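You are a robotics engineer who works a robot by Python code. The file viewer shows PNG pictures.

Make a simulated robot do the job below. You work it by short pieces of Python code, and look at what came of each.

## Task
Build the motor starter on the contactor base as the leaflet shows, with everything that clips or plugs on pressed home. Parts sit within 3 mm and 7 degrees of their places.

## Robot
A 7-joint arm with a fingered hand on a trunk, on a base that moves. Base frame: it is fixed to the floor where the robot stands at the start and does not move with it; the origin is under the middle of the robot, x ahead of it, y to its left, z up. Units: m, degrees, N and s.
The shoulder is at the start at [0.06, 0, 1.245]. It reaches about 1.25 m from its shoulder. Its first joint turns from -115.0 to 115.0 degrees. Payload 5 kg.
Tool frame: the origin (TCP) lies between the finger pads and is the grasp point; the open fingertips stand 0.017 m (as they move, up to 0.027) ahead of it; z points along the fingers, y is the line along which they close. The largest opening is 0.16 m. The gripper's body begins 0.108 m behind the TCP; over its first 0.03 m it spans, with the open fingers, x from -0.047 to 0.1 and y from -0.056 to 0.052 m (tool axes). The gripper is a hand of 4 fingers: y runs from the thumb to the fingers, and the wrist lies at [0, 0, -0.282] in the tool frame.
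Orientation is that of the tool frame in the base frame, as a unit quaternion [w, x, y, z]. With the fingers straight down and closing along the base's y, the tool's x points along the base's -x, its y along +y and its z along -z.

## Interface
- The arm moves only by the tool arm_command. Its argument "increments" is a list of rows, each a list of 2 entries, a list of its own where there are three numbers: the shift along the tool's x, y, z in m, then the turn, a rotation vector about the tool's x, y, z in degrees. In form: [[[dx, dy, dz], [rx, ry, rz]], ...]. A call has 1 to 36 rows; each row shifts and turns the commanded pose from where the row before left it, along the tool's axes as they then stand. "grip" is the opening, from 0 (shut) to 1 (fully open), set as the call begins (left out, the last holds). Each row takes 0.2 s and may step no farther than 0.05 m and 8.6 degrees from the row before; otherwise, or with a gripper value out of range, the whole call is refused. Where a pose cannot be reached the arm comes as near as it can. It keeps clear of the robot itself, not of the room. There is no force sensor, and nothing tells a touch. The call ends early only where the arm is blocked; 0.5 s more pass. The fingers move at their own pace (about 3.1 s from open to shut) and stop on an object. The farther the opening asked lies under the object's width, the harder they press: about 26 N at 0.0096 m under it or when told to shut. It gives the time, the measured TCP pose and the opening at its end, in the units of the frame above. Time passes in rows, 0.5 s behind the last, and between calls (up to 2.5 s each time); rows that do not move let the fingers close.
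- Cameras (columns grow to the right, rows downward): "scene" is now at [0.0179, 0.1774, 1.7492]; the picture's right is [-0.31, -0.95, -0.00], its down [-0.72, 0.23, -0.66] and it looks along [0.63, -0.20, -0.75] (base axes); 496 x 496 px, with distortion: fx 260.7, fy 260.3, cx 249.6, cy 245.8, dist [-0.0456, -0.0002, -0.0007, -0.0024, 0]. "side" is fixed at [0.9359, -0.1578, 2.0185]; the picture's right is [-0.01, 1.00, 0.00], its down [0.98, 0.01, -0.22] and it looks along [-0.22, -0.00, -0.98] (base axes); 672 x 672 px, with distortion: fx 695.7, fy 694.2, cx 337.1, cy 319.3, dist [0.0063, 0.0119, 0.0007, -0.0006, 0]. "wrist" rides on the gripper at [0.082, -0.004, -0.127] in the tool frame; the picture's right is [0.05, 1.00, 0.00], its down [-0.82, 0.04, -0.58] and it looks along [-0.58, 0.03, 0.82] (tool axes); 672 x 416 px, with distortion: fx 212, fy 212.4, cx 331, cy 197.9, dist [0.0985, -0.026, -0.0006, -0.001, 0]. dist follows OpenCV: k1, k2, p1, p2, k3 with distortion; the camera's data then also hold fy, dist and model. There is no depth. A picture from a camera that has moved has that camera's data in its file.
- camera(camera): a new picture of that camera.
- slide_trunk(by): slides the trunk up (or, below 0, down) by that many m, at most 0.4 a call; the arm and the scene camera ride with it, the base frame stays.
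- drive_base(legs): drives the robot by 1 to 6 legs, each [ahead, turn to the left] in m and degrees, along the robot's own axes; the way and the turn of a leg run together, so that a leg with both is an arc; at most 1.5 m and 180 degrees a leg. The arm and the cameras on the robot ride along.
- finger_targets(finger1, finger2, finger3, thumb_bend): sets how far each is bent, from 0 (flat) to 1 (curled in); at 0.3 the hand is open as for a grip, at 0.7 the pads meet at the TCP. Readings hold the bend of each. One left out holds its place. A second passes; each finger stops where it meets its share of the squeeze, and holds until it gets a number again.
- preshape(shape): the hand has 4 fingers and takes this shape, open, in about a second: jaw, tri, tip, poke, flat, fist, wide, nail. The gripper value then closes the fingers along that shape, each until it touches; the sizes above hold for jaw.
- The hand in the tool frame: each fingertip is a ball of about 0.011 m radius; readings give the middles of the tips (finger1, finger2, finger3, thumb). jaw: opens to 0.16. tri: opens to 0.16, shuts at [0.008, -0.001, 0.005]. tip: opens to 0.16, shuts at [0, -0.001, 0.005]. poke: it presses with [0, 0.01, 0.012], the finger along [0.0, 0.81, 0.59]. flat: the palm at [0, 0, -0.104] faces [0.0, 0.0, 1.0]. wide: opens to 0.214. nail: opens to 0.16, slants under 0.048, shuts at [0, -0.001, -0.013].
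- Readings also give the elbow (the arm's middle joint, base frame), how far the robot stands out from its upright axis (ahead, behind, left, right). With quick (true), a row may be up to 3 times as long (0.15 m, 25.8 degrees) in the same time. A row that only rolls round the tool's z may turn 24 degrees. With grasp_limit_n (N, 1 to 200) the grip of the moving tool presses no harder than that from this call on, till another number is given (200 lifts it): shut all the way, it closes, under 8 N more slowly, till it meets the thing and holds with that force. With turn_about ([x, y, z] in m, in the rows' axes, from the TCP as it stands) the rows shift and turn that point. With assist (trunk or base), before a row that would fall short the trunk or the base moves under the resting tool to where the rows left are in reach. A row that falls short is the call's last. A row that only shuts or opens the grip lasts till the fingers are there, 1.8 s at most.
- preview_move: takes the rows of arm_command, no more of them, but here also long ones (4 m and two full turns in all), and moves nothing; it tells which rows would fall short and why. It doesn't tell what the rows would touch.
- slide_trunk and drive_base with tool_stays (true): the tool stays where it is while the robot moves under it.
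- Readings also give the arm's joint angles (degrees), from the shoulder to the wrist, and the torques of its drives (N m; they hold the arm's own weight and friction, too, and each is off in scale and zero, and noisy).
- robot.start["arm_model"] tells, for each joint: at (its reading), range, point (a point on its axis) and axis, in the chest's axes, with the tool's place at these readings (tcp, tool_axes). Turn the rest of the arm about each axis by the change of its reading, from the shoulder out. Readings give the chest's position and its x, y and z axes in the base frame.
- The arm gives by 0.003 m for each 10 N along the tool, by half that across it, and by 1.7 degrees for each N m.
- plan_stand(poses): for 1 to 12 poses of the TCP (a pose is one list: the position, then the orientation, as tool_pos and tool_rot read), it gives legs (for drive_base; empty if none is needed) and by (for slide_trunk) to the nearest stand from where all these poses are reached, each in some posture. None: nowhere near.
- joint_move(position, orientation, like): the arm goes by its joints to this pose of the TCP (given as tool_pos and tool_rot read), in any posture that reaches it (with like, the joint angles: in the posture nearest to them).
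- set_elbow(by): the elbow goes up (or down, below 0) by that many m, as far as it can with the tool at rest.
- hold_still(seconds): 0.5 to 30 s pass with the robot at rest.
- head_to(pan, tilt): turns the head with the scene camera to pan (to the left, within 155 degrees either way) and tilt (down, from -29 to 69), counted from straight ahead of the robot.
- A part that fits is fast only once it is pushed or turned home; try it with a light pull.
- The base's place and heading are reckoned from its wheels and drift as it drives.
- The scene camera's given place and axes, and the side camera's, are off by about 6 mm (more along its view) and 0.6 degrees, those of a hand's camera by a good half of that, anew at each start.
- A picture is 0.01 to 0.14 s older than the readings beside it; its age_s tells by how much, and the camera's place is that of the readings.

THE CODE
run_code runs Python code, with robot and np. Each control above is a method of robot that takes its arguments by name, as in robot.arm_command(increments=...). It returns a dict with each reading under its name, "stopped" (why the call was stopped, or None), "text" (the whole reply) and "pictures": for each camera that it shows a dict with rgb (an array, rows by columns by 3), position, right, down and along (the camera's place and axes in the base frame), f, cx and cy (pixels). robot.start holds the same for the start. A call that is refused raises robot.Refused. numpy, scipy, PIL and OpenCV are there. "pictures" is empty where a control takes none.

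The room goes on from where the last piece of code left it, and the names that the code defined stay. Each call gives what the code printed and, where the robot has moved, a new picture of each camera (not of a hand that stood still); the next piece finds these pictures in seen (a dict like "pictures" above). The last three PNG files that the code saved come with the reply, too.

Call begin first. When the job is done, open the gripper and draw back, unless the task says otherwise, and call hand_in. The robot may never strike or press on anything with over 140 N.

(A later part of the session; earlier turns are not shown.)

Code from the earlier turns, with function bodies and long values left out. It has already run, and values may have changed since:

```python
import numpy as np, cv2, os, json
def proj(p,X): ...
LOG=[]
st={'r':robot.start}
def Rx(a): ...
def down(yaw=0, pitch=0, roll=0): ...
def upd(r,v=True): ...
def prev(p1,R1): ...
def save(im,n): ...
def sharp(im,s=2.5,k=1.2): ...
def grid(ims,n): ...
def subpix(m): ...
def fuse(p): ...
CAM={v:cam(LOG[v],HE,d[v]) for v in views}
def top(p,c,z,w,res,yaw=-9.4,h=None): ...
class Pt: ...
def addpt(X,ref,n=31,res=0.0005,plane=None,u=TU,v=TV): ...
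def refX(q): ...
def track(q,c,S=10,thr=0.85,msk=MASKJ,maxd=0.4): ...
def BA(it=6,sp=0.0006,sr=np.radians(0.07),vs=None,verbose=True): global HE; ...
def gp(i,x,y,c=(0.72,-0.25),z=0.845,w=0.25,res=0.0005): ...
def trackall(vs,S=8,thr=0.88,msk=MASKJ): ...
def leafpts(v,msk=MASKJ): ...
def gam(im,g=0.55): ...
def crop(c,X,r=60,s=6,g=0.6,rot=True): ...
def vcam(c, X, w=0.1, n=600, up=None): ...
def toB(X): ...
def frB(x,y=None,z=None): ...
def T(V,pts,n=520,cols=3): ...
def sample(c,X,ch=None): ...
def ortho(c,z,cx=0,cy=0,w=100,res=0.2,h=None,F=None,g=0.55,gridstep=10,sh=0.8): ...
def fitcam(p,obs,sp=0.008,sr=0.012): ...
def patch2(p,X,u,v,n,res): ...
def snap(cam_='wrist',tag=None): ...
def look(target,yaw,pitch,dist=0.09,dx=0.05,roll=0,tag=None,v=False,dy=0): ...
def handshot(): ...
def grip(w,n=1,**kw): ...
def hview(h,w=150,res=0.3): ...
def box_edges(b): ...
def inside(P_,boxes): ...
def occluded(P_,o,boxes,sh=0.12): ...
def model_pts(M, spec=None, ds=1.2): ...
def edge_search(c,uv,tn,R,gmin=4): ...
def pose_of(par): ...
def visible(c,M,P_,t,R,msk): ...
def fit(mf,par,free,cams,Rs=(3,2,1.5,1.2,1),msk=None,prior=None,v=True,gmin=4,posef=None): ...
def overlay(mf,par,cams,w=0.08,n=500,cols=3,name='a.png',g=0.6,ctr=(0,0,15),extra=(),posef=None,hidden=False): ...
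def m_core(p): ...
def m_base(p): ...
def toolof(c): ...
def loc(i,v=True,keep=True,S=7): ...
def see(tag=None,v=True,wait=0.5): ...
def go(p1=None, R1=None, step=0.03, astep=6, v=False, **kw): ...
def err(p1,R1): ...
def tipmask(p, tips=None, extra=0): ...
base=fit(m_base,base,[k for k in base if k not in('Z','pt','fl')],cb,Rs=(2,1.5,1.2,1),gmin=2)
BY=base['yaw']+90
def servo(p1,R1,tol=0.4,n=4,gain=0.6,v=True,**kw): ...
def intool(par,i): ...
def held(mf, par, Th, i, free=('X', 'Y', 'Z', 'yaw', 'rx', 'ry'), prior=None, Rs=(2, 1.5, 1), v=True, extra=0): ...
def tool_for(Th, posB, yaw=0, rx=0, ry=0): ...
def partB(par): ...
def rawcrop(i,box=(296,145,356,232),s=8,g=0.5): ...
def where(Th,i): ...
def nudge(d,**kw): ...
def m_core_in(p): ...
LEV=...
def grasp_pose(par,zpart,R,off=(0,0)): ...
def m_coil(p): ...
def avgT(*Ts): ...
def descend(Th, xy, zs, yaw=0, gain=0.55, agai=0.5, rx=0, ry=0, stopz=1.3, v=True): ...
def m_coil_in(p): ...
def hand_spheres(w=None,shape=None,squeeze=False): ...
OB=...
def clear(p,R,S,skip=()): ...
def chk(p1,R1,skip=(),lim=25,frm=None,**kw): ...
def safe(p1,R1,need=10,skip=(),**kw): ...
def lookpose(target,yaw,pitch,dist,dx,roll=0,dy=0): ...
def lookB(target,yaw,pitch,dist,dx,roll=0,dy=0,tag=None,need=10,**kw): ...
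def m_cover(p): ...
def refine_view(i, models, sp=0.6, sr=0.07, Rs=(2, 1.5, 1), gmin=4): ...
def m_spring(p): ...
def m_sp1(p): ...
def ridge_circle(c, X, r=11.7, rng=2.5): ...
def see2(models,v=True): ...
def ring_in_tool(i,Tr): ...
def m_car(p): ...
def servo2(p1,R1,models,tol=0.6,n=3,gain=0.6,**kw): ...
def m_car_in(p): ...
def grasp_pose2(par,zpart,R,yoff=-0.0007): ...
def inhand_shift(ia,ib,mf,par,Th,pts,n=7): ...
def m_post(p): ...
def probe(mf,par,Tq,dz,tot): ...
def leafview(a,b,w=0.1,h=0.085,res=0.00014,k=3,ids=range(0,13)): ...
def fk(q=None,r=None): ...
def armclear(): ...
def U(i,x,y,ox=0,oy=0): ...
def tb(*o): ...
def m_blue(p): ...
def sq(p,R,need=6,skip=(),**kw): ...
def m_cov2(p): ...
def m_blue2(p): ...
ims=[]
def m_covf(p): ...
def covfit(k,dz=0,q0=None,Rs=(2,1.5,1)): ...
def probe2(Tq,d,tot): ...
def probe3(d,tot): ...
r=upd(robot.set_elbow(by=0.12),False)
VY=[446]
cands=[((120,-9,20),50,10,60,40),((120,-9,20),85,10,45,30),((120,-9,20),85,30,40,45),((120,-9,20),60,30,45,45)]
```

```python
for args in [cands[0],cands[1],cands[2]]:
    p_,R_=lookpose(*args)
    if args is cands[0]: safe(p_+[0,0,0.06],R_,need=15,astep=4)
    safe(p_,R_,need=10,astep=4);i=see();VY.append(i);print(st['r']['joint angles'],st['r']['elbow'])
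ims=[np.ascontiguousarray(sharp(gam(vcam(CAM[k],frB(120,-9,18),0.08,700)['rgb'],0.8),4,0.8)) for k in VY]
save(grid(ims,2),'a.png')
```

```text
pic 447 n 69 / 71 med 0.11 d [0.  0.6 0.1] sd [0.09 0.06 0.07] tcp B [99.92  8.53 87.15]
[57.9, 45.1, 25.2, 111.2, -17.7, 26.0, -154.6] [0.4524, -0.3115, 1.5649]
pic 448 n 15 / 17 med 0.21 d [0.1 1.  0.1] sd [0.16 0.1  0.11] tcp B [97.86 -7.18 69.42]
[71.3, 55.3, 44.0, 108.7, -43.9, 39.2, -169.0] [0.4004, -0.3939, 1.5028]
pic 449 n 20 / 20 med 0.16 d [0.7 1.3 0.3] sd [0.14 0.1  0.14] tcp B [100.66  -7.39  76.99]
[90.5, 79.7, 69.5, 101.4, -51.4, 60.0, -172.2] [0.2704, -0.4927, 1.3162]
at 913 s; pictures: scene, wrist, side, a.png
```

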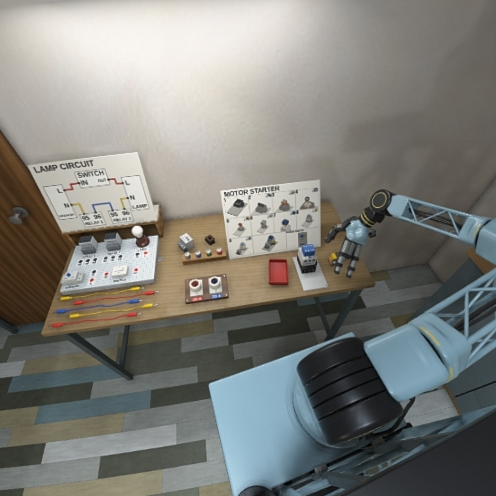

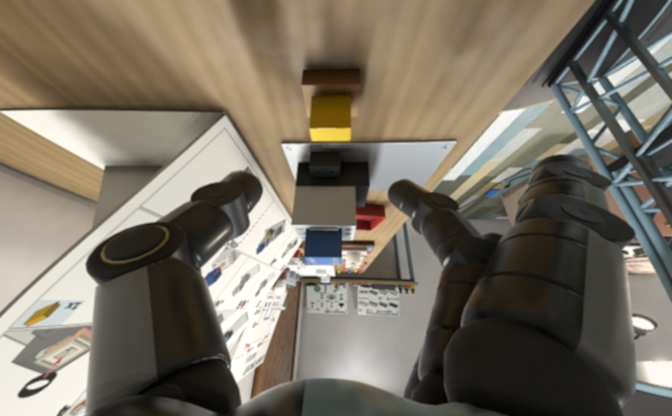

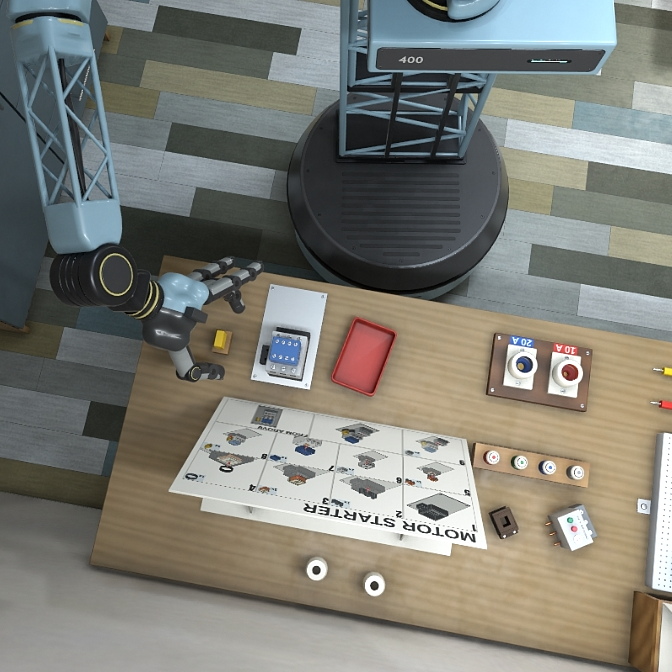

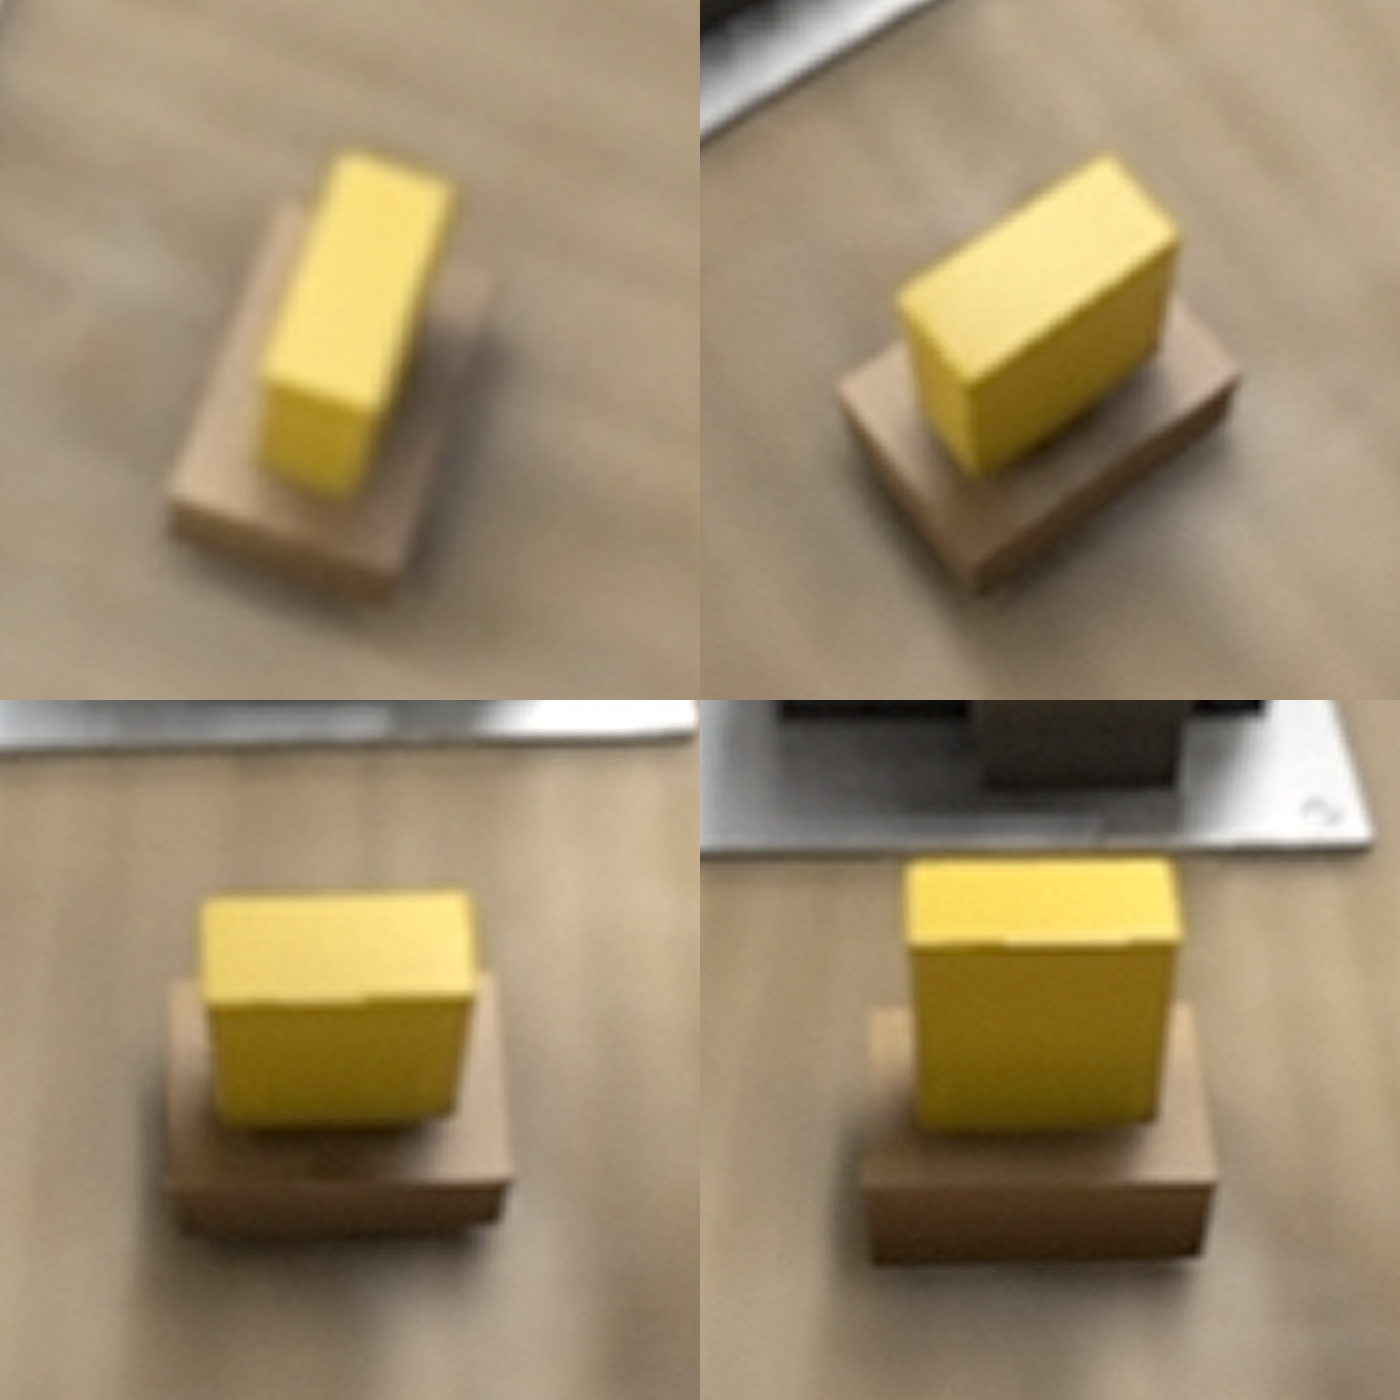

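```python
Vv=[vcam(CAM[k],frB(120,-9,18),0.08,700) for k in VY]
def TT(pts):
    X,e=T(Vv,pts,n=700,cols=2);print(toB(X).round(1),round(e,1));return toB(X)
c1=TT([(262,372),(897,300),(201,902),(908,862)])
c2=TT([(378,410),(970,381),(202,1001),(910,944)])
c3=TT([(455,182),(1180,233),(476,997),(1182,943)])
c4=TT([(342,148),(1110,155),(468,893),(1170,860)])
c5=TT([(345,500),(977,478),(222,1125),(920,1128)])
w1=TT([(398,568),(975,565),(170,1187),(864,1185)])
w2=TT([(490,285),(1241,374),(511,1182),(1216,1184)])
w3=TT([(168,495),(838,385),(170,983),(871,1010)])
```

```text
[113.8 -24.2  40.7] 2.8
[126.  -23.9  40.9] 3.3
[125.7   3.6  40.3] 5.4
[113.3   3.6  40.1] 3.2
[125.3 -23.8  10.7] 2.6
[133.5 -29.9  11.3] 2.3
[132.9   9.5   8.5] 4.3
[106.  -30.1  10.4] 3.1
at 913 s; pictures: none, as the robot has not moved
```

```python
def m_yel(p): return dict(boxes=[(-p['a'],p['a'],-p['b'],p['b'],0,p['h'])])
def m_yelw(p): return dict(boxes=[(-p['a'],p['a'],-p['b'],p['b'],0,p['h']),(-p['wa'],p['wa'],-p['wb'],p['wb'],-p['wh'],0)])
X=frB(119.7,-10.2,10.3)*1000
yel=dict(X=X[0],Y=X[1],Z=X[2],yaw=BY-90+0.8,rx=0,ry=0,a=6.2,b=13.9,h=30.2,wa=13.7,wb=19.8,wh=15.5)
for k in range(2):
    yel=fit(m_yelw,yel,['X','Y','Z','yaw','a','b','h','wa','wb','wh'],[tipmask(i) for i in VY],Rs=(2,1.5,1))
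partB(yel)
overlay(m_yelw,yel,[CAM[i] for i in VY],w=0.07,n=600,cols=2,ctr=(0,0,8),g=0.8)
# socket from the best views
ids=[k for k in (269,270,423,445,447,448,449,195,196,261) ]
ims=[ortho(CAM[k],18.1,38,0,44,44/400,gridstep=0,g=0.5) for k in ids]
for im in ims:
    for s in(-1,1): cv2.circle(im,(int((38.43-16)/0.11),int((22-s*8.02)/0.11)),22,(255,0,0),1)
save(grid(ims,4),'b.png')
```

```text
X=731.56(0.03) Y=-358.68(0.04) Z=837.09(0.12) yaw=-98.93(0.13) a=6.05(0.04) b=13.65(0.04) h=29.97(0.12) wa=13.86(0.05) wb=19.74(0.04) wh=15.59(0.17)
  res [(302, 0.28), (285, 0.14), (222, 0.16), (243, 0.14)]
X=731.56(0.03) Y=-358.68(0.04) Z=837.08(0.12) yaw=-98.93(0.13) a=6.05(0.04) b=13.65(0.03) h=29.98(0.12) wa=13.85(0.05) wb=19.74(0.04) wh=15.58(0.17)
  res [(303, 0.27), (287, 0.14), (222, 0.15), (243, 0.14)]
  part in B [119.64 -10.43  10.48] yaw,rx,ry [0.17 0.   0.  ]
at 913 s; pictures: a.png, b.png
```

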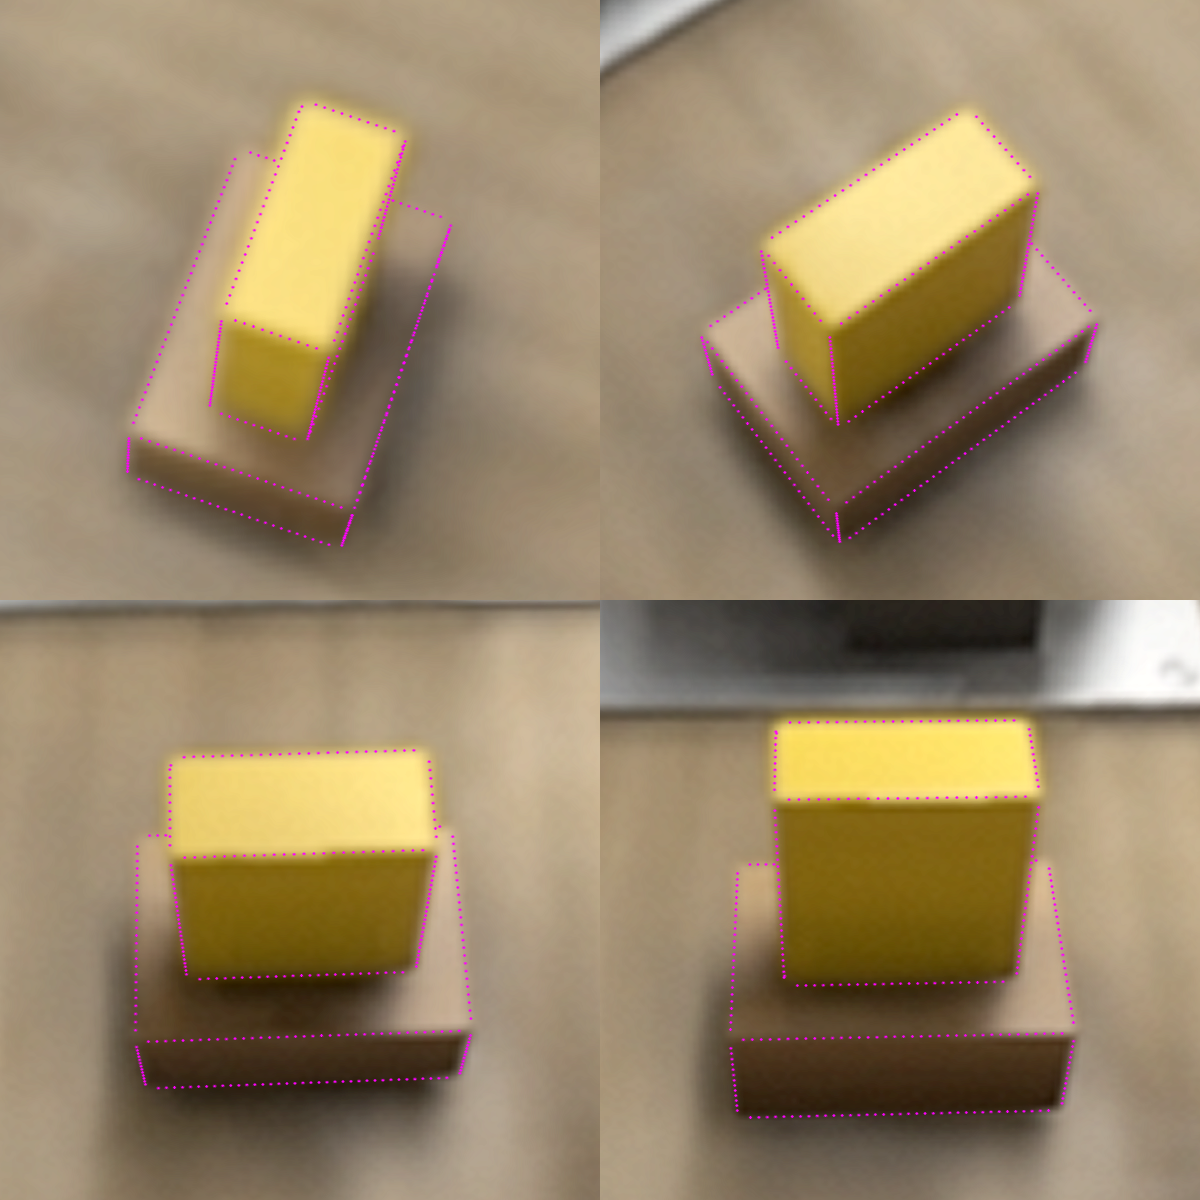

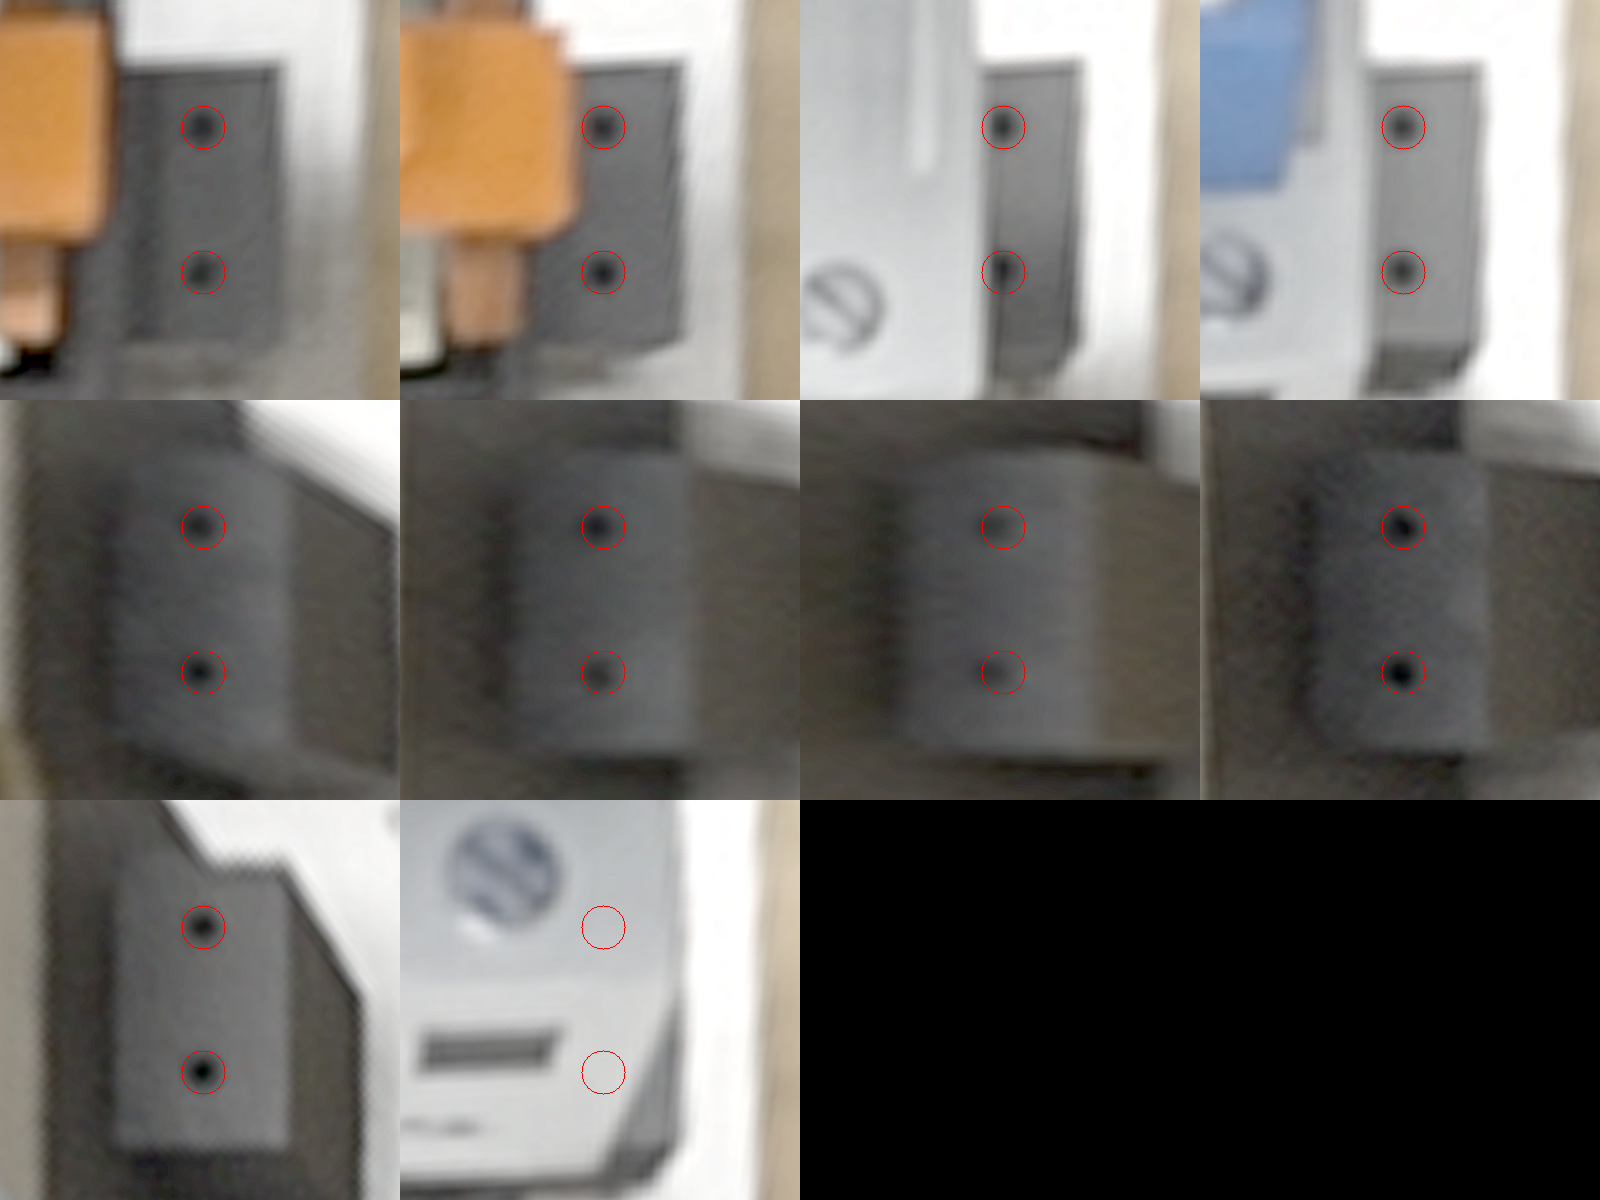

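```python
OB['yellow']=((119.64,-10.43,25.5),(6.1,13.7,15),0);OB['wood']=((119.64,-10.43,2.6),(13.9,19.8,7.9),0)
Ry_=down(BY+88.3,18)@Rx(2.6*LEV)
def ypose(par,R,off=3.55,z=20): return grasp_pose(par,z,R,off=(off,0))
pg=ypose(yel,Ry_)
X=frB(38.43,0,18.3)*1000;yelT=dict(yel,X=X[0],Y=X[1],Z=X[2],yaw=BY-90);pt=ypose(yelT,Ry_)
for p_,w_ in((pg,0.042),(pt,0.024),(pt,0.036)):
    print(toB(p_).round(1),chk(p_,Ry_,frm=(p_+[0,0,0.04],Ry_),w=w_,squeeze=True))
S=hand_spheres(w=0.024,squeeze=True);Xs=toB(pt+S[:,:3]@Ry_.T/1000)
for k in range(30): print(int(S[k,4]),Xs[k].round(1),round(Xs[k][0]-S[k,3]-29,1),end=' | ')
print();prev(pg,Ry_);prev(pt,Ry_);
```

```text
[124.7 -10.   35.1] {'table': (20, 3), 'yellow': (7, 1), 'wood': (11, 2)}
[43.5  0.4 42.9] {'base': (1, 2), 'blue': (9, 1), 'sock': (9, 2), 'front': (7, 1)}
[43.5  0.4 42.9] {'base': (1, 2), 'blue': (11, 1), 'sock': (12, 2), 'front': (4, 1)}
1 [ 41.3 -22.8  38.2] 1.3 | 1 [ 42.5 -26.9  42.4] 2.5 | 1 [ 43.8 -31.   46.6] 3.8 | 1 [ 45.  -35.1  50.9] 5.0 | 1 [ 46.3 -39.2  55.1] 6.3 | 1 [ 46.3 -39.2  55.1] 5.3 | 1 [ 49.2 -42.   64.5] 8.2 | 1 [ 52.2 -44.8  73.9] 11.2 | 1 [ 55.2 -47.6  83.3] 14.2 | 1 [ 58.2 -50.4  92.7] 17.2 | 1 [ 58.2 -50.4  92.7] 17.2 | 1 [ 62.3 -46.  105.1] 21.3 | 1 [ 66.5 -41.6 117.5] 25.5 | 1 [ 70.7 -37.2 129.9] 29.7 | 1 [ 74.8 -32.9 142.4] 33.8 | 2 [42.6 24.8 38. ] 1.0 | 2 [44.2 28.  42.7] 2.6 | 2 [45.8 31.2 47.3] 4.2 | 2 [47.4 34.3 51.9] 5.8 | 2 [49.  37.5 56.5] 7.4 | 2 [49.  37.5 56.5] 4.5 | 2 [52.2 44.7 65.7] 7.7 | 2 [55.4 51.9 74.9] 10.9 | 2 [58.6 59.1 84.1] 14.1 | 2 [61.8 66.3 93.3] 17.3 | 2 [61.8 66.3 93.3] 17.3 | 2 [ 65.8  60.1 106. ] 21.3 | 2 [ 69.7  53.8 118.6] 25.2 | 2 [ 73.6  47.5 131.3] 29.1 | 2 [ 77.5  41.2 143.9] 33.0 | 
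every row is in reach
fingertips at the last pose, as now bent (base frame): [[0.604, -0.374, 0.873], [0.677, -0.351, 0.859], [0.616, -0.317, 0.888], [0.787, -0.371, 0.856]]
every row is in reach
fingertips at the last pose, as now bent (base frame): [[0.627, -0.295, 0.881], [0.7, -0.273, 0.867], [0.639, -0.239, 0.896], [0.81, -0.293, 0.864]]
at 913 s; pictures: scene, wrist, side
```

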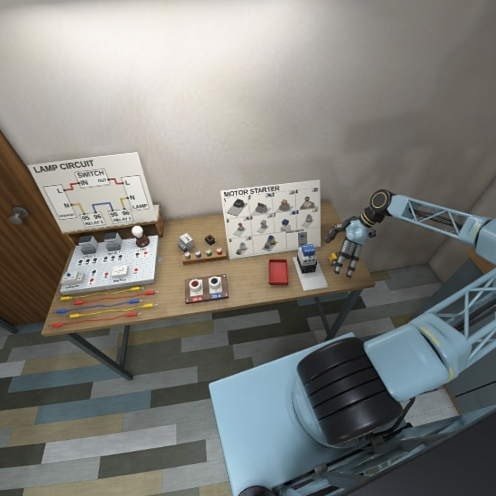

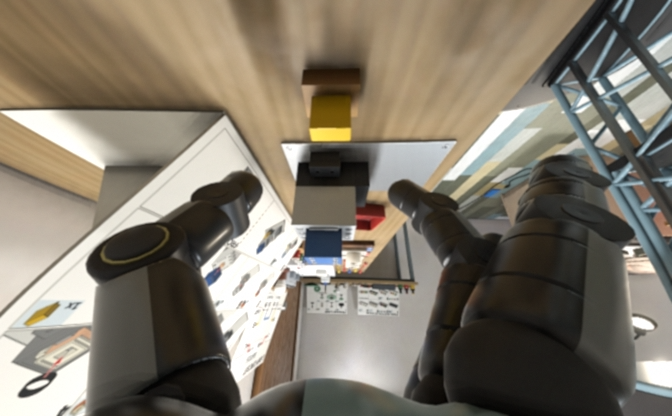

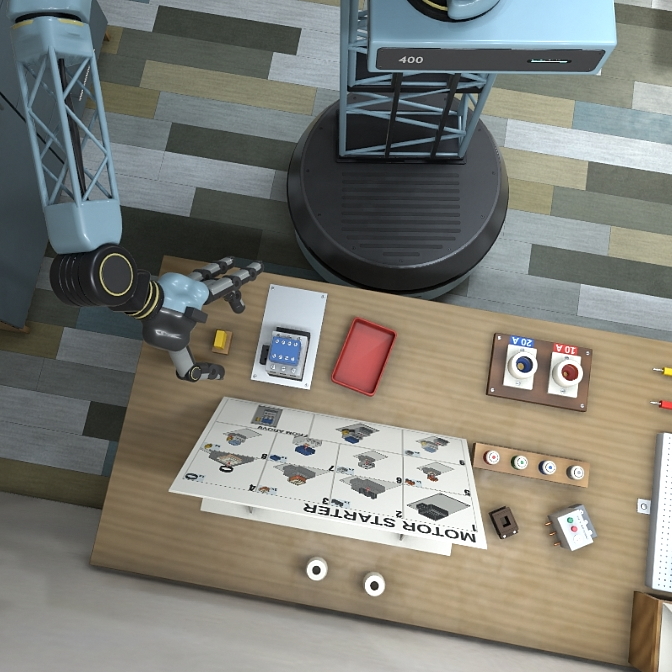

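```python
safe(pg+[0,0,0.045],Ry_,astep=4);grip(0.042,5);print(st['r']['joint angles'],st['r']['elbow'])
MY=[(m_yelw,yel),(m_base,base)]
i=servo2(pg+[0,0,0.014],Ry_,MY[:1],tol=0.7,n=2)
i=servo2(pg,Ry_,MY[:1],tol=0.35,n=4,gain=0.5);print(st['r']['joint angles'],st['r']['elbow'])
def tipsB(i,par=None):
    tp,tR=toolof(CAM[i]);tips=np.array(LOG[i]['tips']);X=tp+tips[[1,3]]@tR.T
    if par is None: return toB(X)
    t,R=pose_of(par);return (X-t)@R*1000
print(tipsB(i,yel).round(2))
im=overlay(m_yelw,yel,[CAM[i]],w=0.09,n=900,ctr=(0,0,12),g=0.7,name=None)
q=vcam(CAM[i],pose_of(yel)[0]+[0,0,0.012],0.09,900);tp,tR=toolof(CAM[i])
for k,r in((1,0.0107),(3,0.0126)):
    X=tp+tR@np.array(LOG[i]['tips'][k]);a=proj(q,X);cv2.circle(im,(int(a[0]),int(a[1])),int(q['f']*r/np.linalg.norm(X-q['position'])),(0,255,0),1)
save(im,'a.png')
```

```text
w 0.0413 [[0.0298, 0.124, -0.0142], [0.0002, 0.0305, 0.0056], [-0.0304, 0.1252, -0.0149], [-0.0001, -0.0334, 0.0041]] None
[86.3, 73.8, 66.4, 101.6, -56.7, 61.9, -170.1] [0.3036, -0.4792, 1.3608]
pic 450   err B mm [-0.02 -0.91  0.15] deg [0.01 0.12 0.2 ]
pic 451   err B mm [ 0.05 -0.83  0.15] deg [0.02 0.13 0.21]
pic 452   err B mm [-0.18  0.76 -0.4 ] deg [ 0.07  0.06 -0.36]
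pic 453   err B mm [-0.04  0.88 -0.65] deg [ 0.04  0.08 -0.36]
pic 454   err B mm [-0.23  0.37  0.45] deg [ 0.    0.01 -0.29]
pic 455   err B mm [-0.21  0.32  0.46] deg [ 0.01  0.01 -0.28]
[85.0, 76.2, 63.5, 100.8, -59.3, 59.4, -169.3] [0.3162, -0.4835, 1.339]
[[  2.58 -29.97  20.99]
 [  4.27  33.92  19.76]]
at 922 s; pictures: scene, wrist, side, a.png
```

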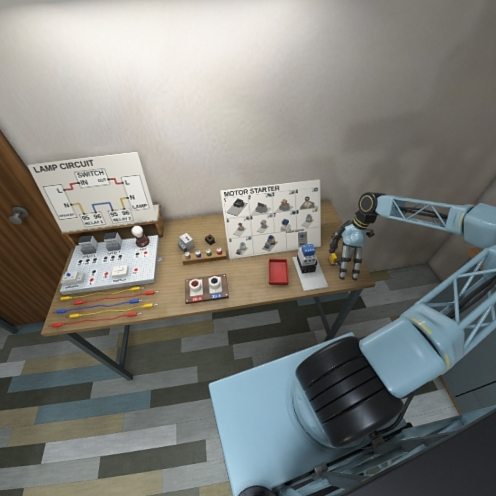

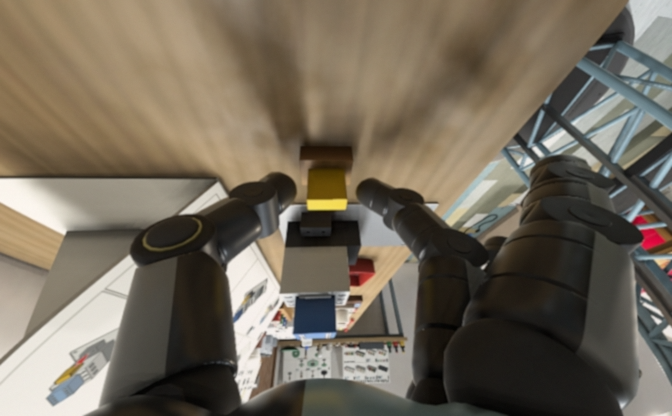

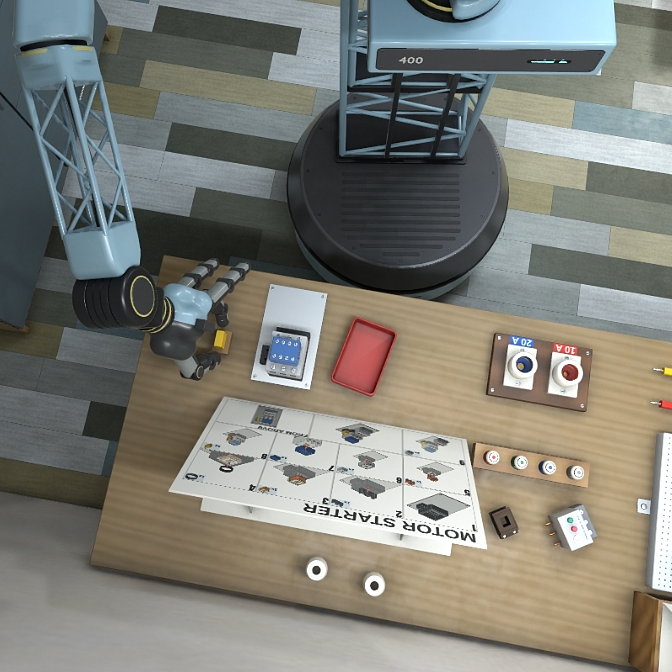

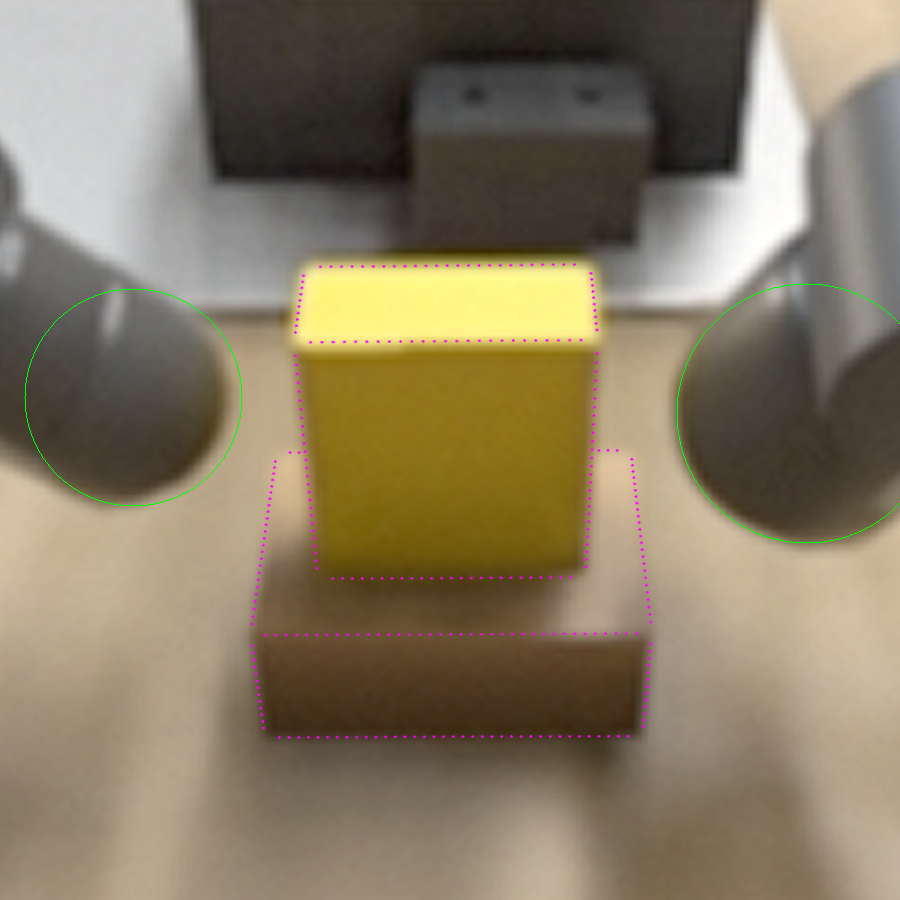

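```python
grip(0.031,2);grip(0.0,3,grasp_limit_n=12);upd(robot.hold_still(seconds=1),False)
def m_wood(p): return dict(boxes=[(-p['wa'],p['wa'],-p['wb'],p['wb'],-p['wh'],0)])
i=see();q=fit(m_yel,yel,['X','Y','yaw','rx','ry'],[tipmask(i,extra=-0.002)],Rs=(2,1.5,1),prior=dict(ry=1,rx=1));partB(q);Ty=intool(q,i);iy0=i;print(tipsB(i,q).round(2),(Ty[0]*1000).round(2))
ims=[overlay(m_yel,q,[CAM[i]],w=0.08,n=600,ctr=(0,0,8),g=0.7,name=None,extra=[(m_wood,yel,(0,255,0))])]
for dz in(3,3):
    nudge([0,0,dz],step=0.0015);i=see();q2,T2=held(m_yel,yel,Ty,i,extra=-0.002,prior=dict(ry=1,rx=1));partB(q2)
    ims.append(overlay(m_yel,q2,[CAM[i]],w=0.08,n=600,ctr=(0,0,8),g=0.7,name=None,extra=[(m_wood,yel,(0,255,0))]))
save(grid(ims,3),'a.png')
```

```text
w 0.0307 [[0.0304, 0.1247, -0.0155], [0.0005, 0.0266, 0.0062], [-0.0304, 0.1252, -0.0149], [-0.0002, -0.0286, 0.0042]] None
w 0.0243 [[0.0299, 0.1032, 0.0007], [0.0006, 0.0221, 0.0058], [-0.0302, 0.1005, 0.0015], [-0.0008, -0.0241, 0.0044]] None
pic 456 n 7 / 8 med 0.08 d [-0.   0.6 -0. ] sd [0.17 0.16 0.14] tcp B [124.98  -9.74  35.24]
X=732.01(0.24) Y=-358.30(0.21) yaw=-99.37(1.19) rx=0.07(0.58) ry=1.08(0.39)
  res [(92, 0.26)]
  part in B [119.19 -10.04  10.48] yaw,rx,ry [-0.26  0.07  1.08]
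[[  3.84 -21.95  20.1 ]
 [  3.66  24.3   19.84]] [ 2.16 -0.63 25.33]
pic 457 n 8 / 8 med 0.08 d [ 0.1  0.3 -0.2] sd [0.17 0.17 0.14] tcp B [125.11  -9.49  38.09]
X=731.93(0.19) Y=-360.57(0.42) Z=841.99(0.38) yaw=-99.33(0.99) rx=-0.05(0.46) ry=2.18(0.39)
  res [(90, 0.11)]
  in tool [ 3.57 -0.64 22.71] moved [ 1.41 -0.01 -2.62] [-0.12 -1.04 -0.05] w 0.0243
  part in B [121.45  -9.76  15.39] yaw,rx,ry [-0.23 -0.05  2.18]
pic 458 n 9 / 10 med 0.11 d [ 0.3  0.1 -0.5] sd [0.18 0.15 0.14] tcp B [125.19 -10.32  41.13]
X=731.11(0.18) Y=-360.45(0.44) Z=845.10(0.38) yaw=-99.23(1.01) rx=-0.13(0.46) ry=2.40(0.40)
  res [(90, 0.11)]
  in tool [ 3.48 -0.61 22.67] moved [ 1.33  0.03 -2.66] [-0.28 -1.24 -0.11] w 0.0243
  part in B [121.46 -10.59  18.5 ] yaw,rx,ry [-0.13 -0.13  2.4 ]
at 929 s; pictures: scene, wrist, side, a.png
```

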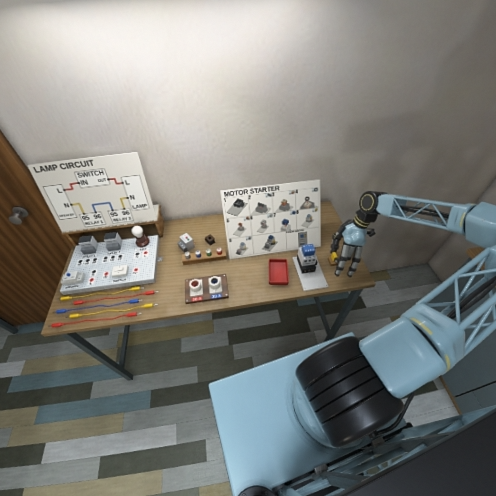

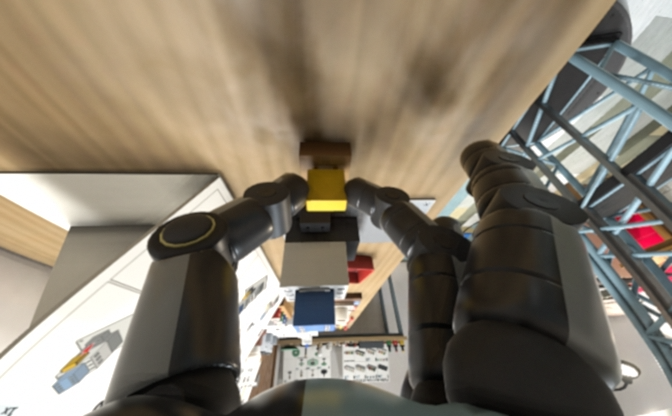

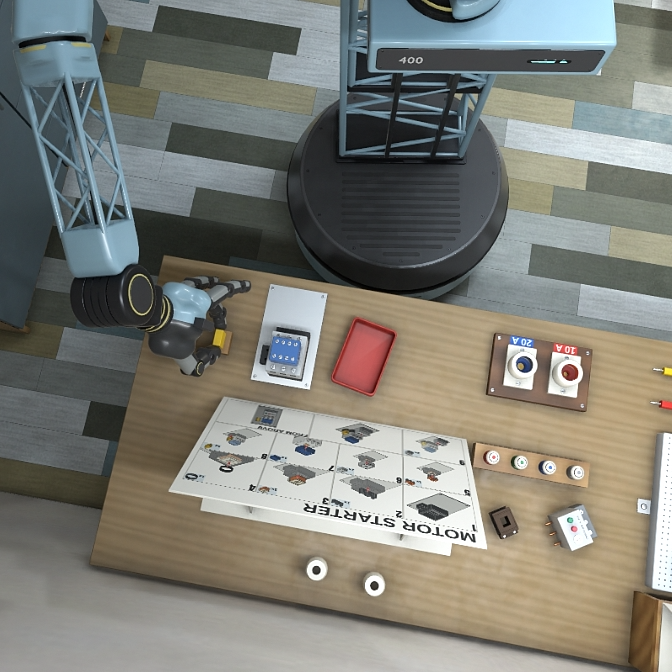

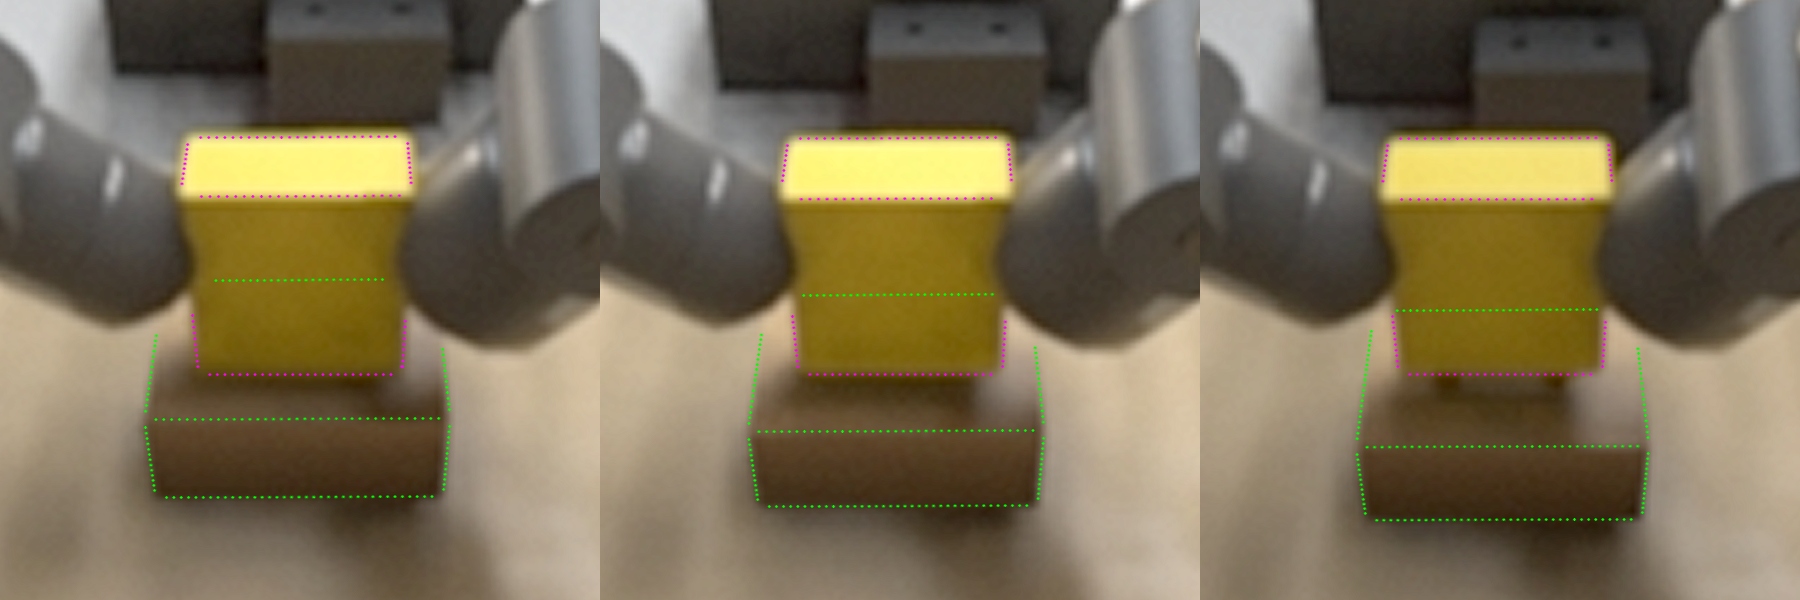

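```python
m456=tipmask(456,extra=-0.002)['mask'].copy()
for k in(455,456):
    c=dict(CAM[k]);c['mask']=m456
    q=fit(m_yel,yel,['X','Y','yaw','rx','ry'],[c],Rs=(2,1.5,1),prior=dict(ry=2,rx=2));partB(q)
ims=[];IY=[]
for dz in(4,4,6):
    nudge([0,0,dz],step=0.002);i=see();IY.append(i);tp,tR=toolof(CAM[i]);X=tp+tR@Ty[0]
    ims.append(np.ascontiguousarray(sharp(gam(vcam(CAM[i],X,0.06,600)['rgb'],0.6),5,0.8)))
save(grid(ims,3),'a.png')
```

```text
X=731.84(0.25) Y=-357.28(0.26) yaw=-98.35(1.33) rx=-0.14(0.65) ry=2.72(0.50)
  res [(88, 0.14)]
  part in B [118.22 -10.38  10.48] yaw,rx,ry [ 0.76 -0.14  2.72]
X=732.05(0.28) Y=-358.20(0.23) yaw=-99.39(1.31) rx=0.12(0.69) ry=1.28(0.42)
  res [(92, 0.27)]
  part in B [119.09 -10.02  10.48] yaw,rx,ry [-0.29  0.12  1.28]
pic 459 n 8 / 8 med 0.10 d [ 0.   0.2 -0.1] sd [0.26 0.22 0.18] tcp B [125.26  -9.8   44.65]
pic 460 n 10 / 11 med 0.09 d [0.4 1.6 0.2] sd [0.23 0.17 0.17] tcp B [124.99 -10.56  48.84]
pic 461 n 10 / 11 med 0.13 d [0.5 0.3 0.6] sd [0.23 0.17 0.18] tcp B [124.91 -10.77  54.84]
at 933 s; pictures: scene, wrist, side, a.png
```

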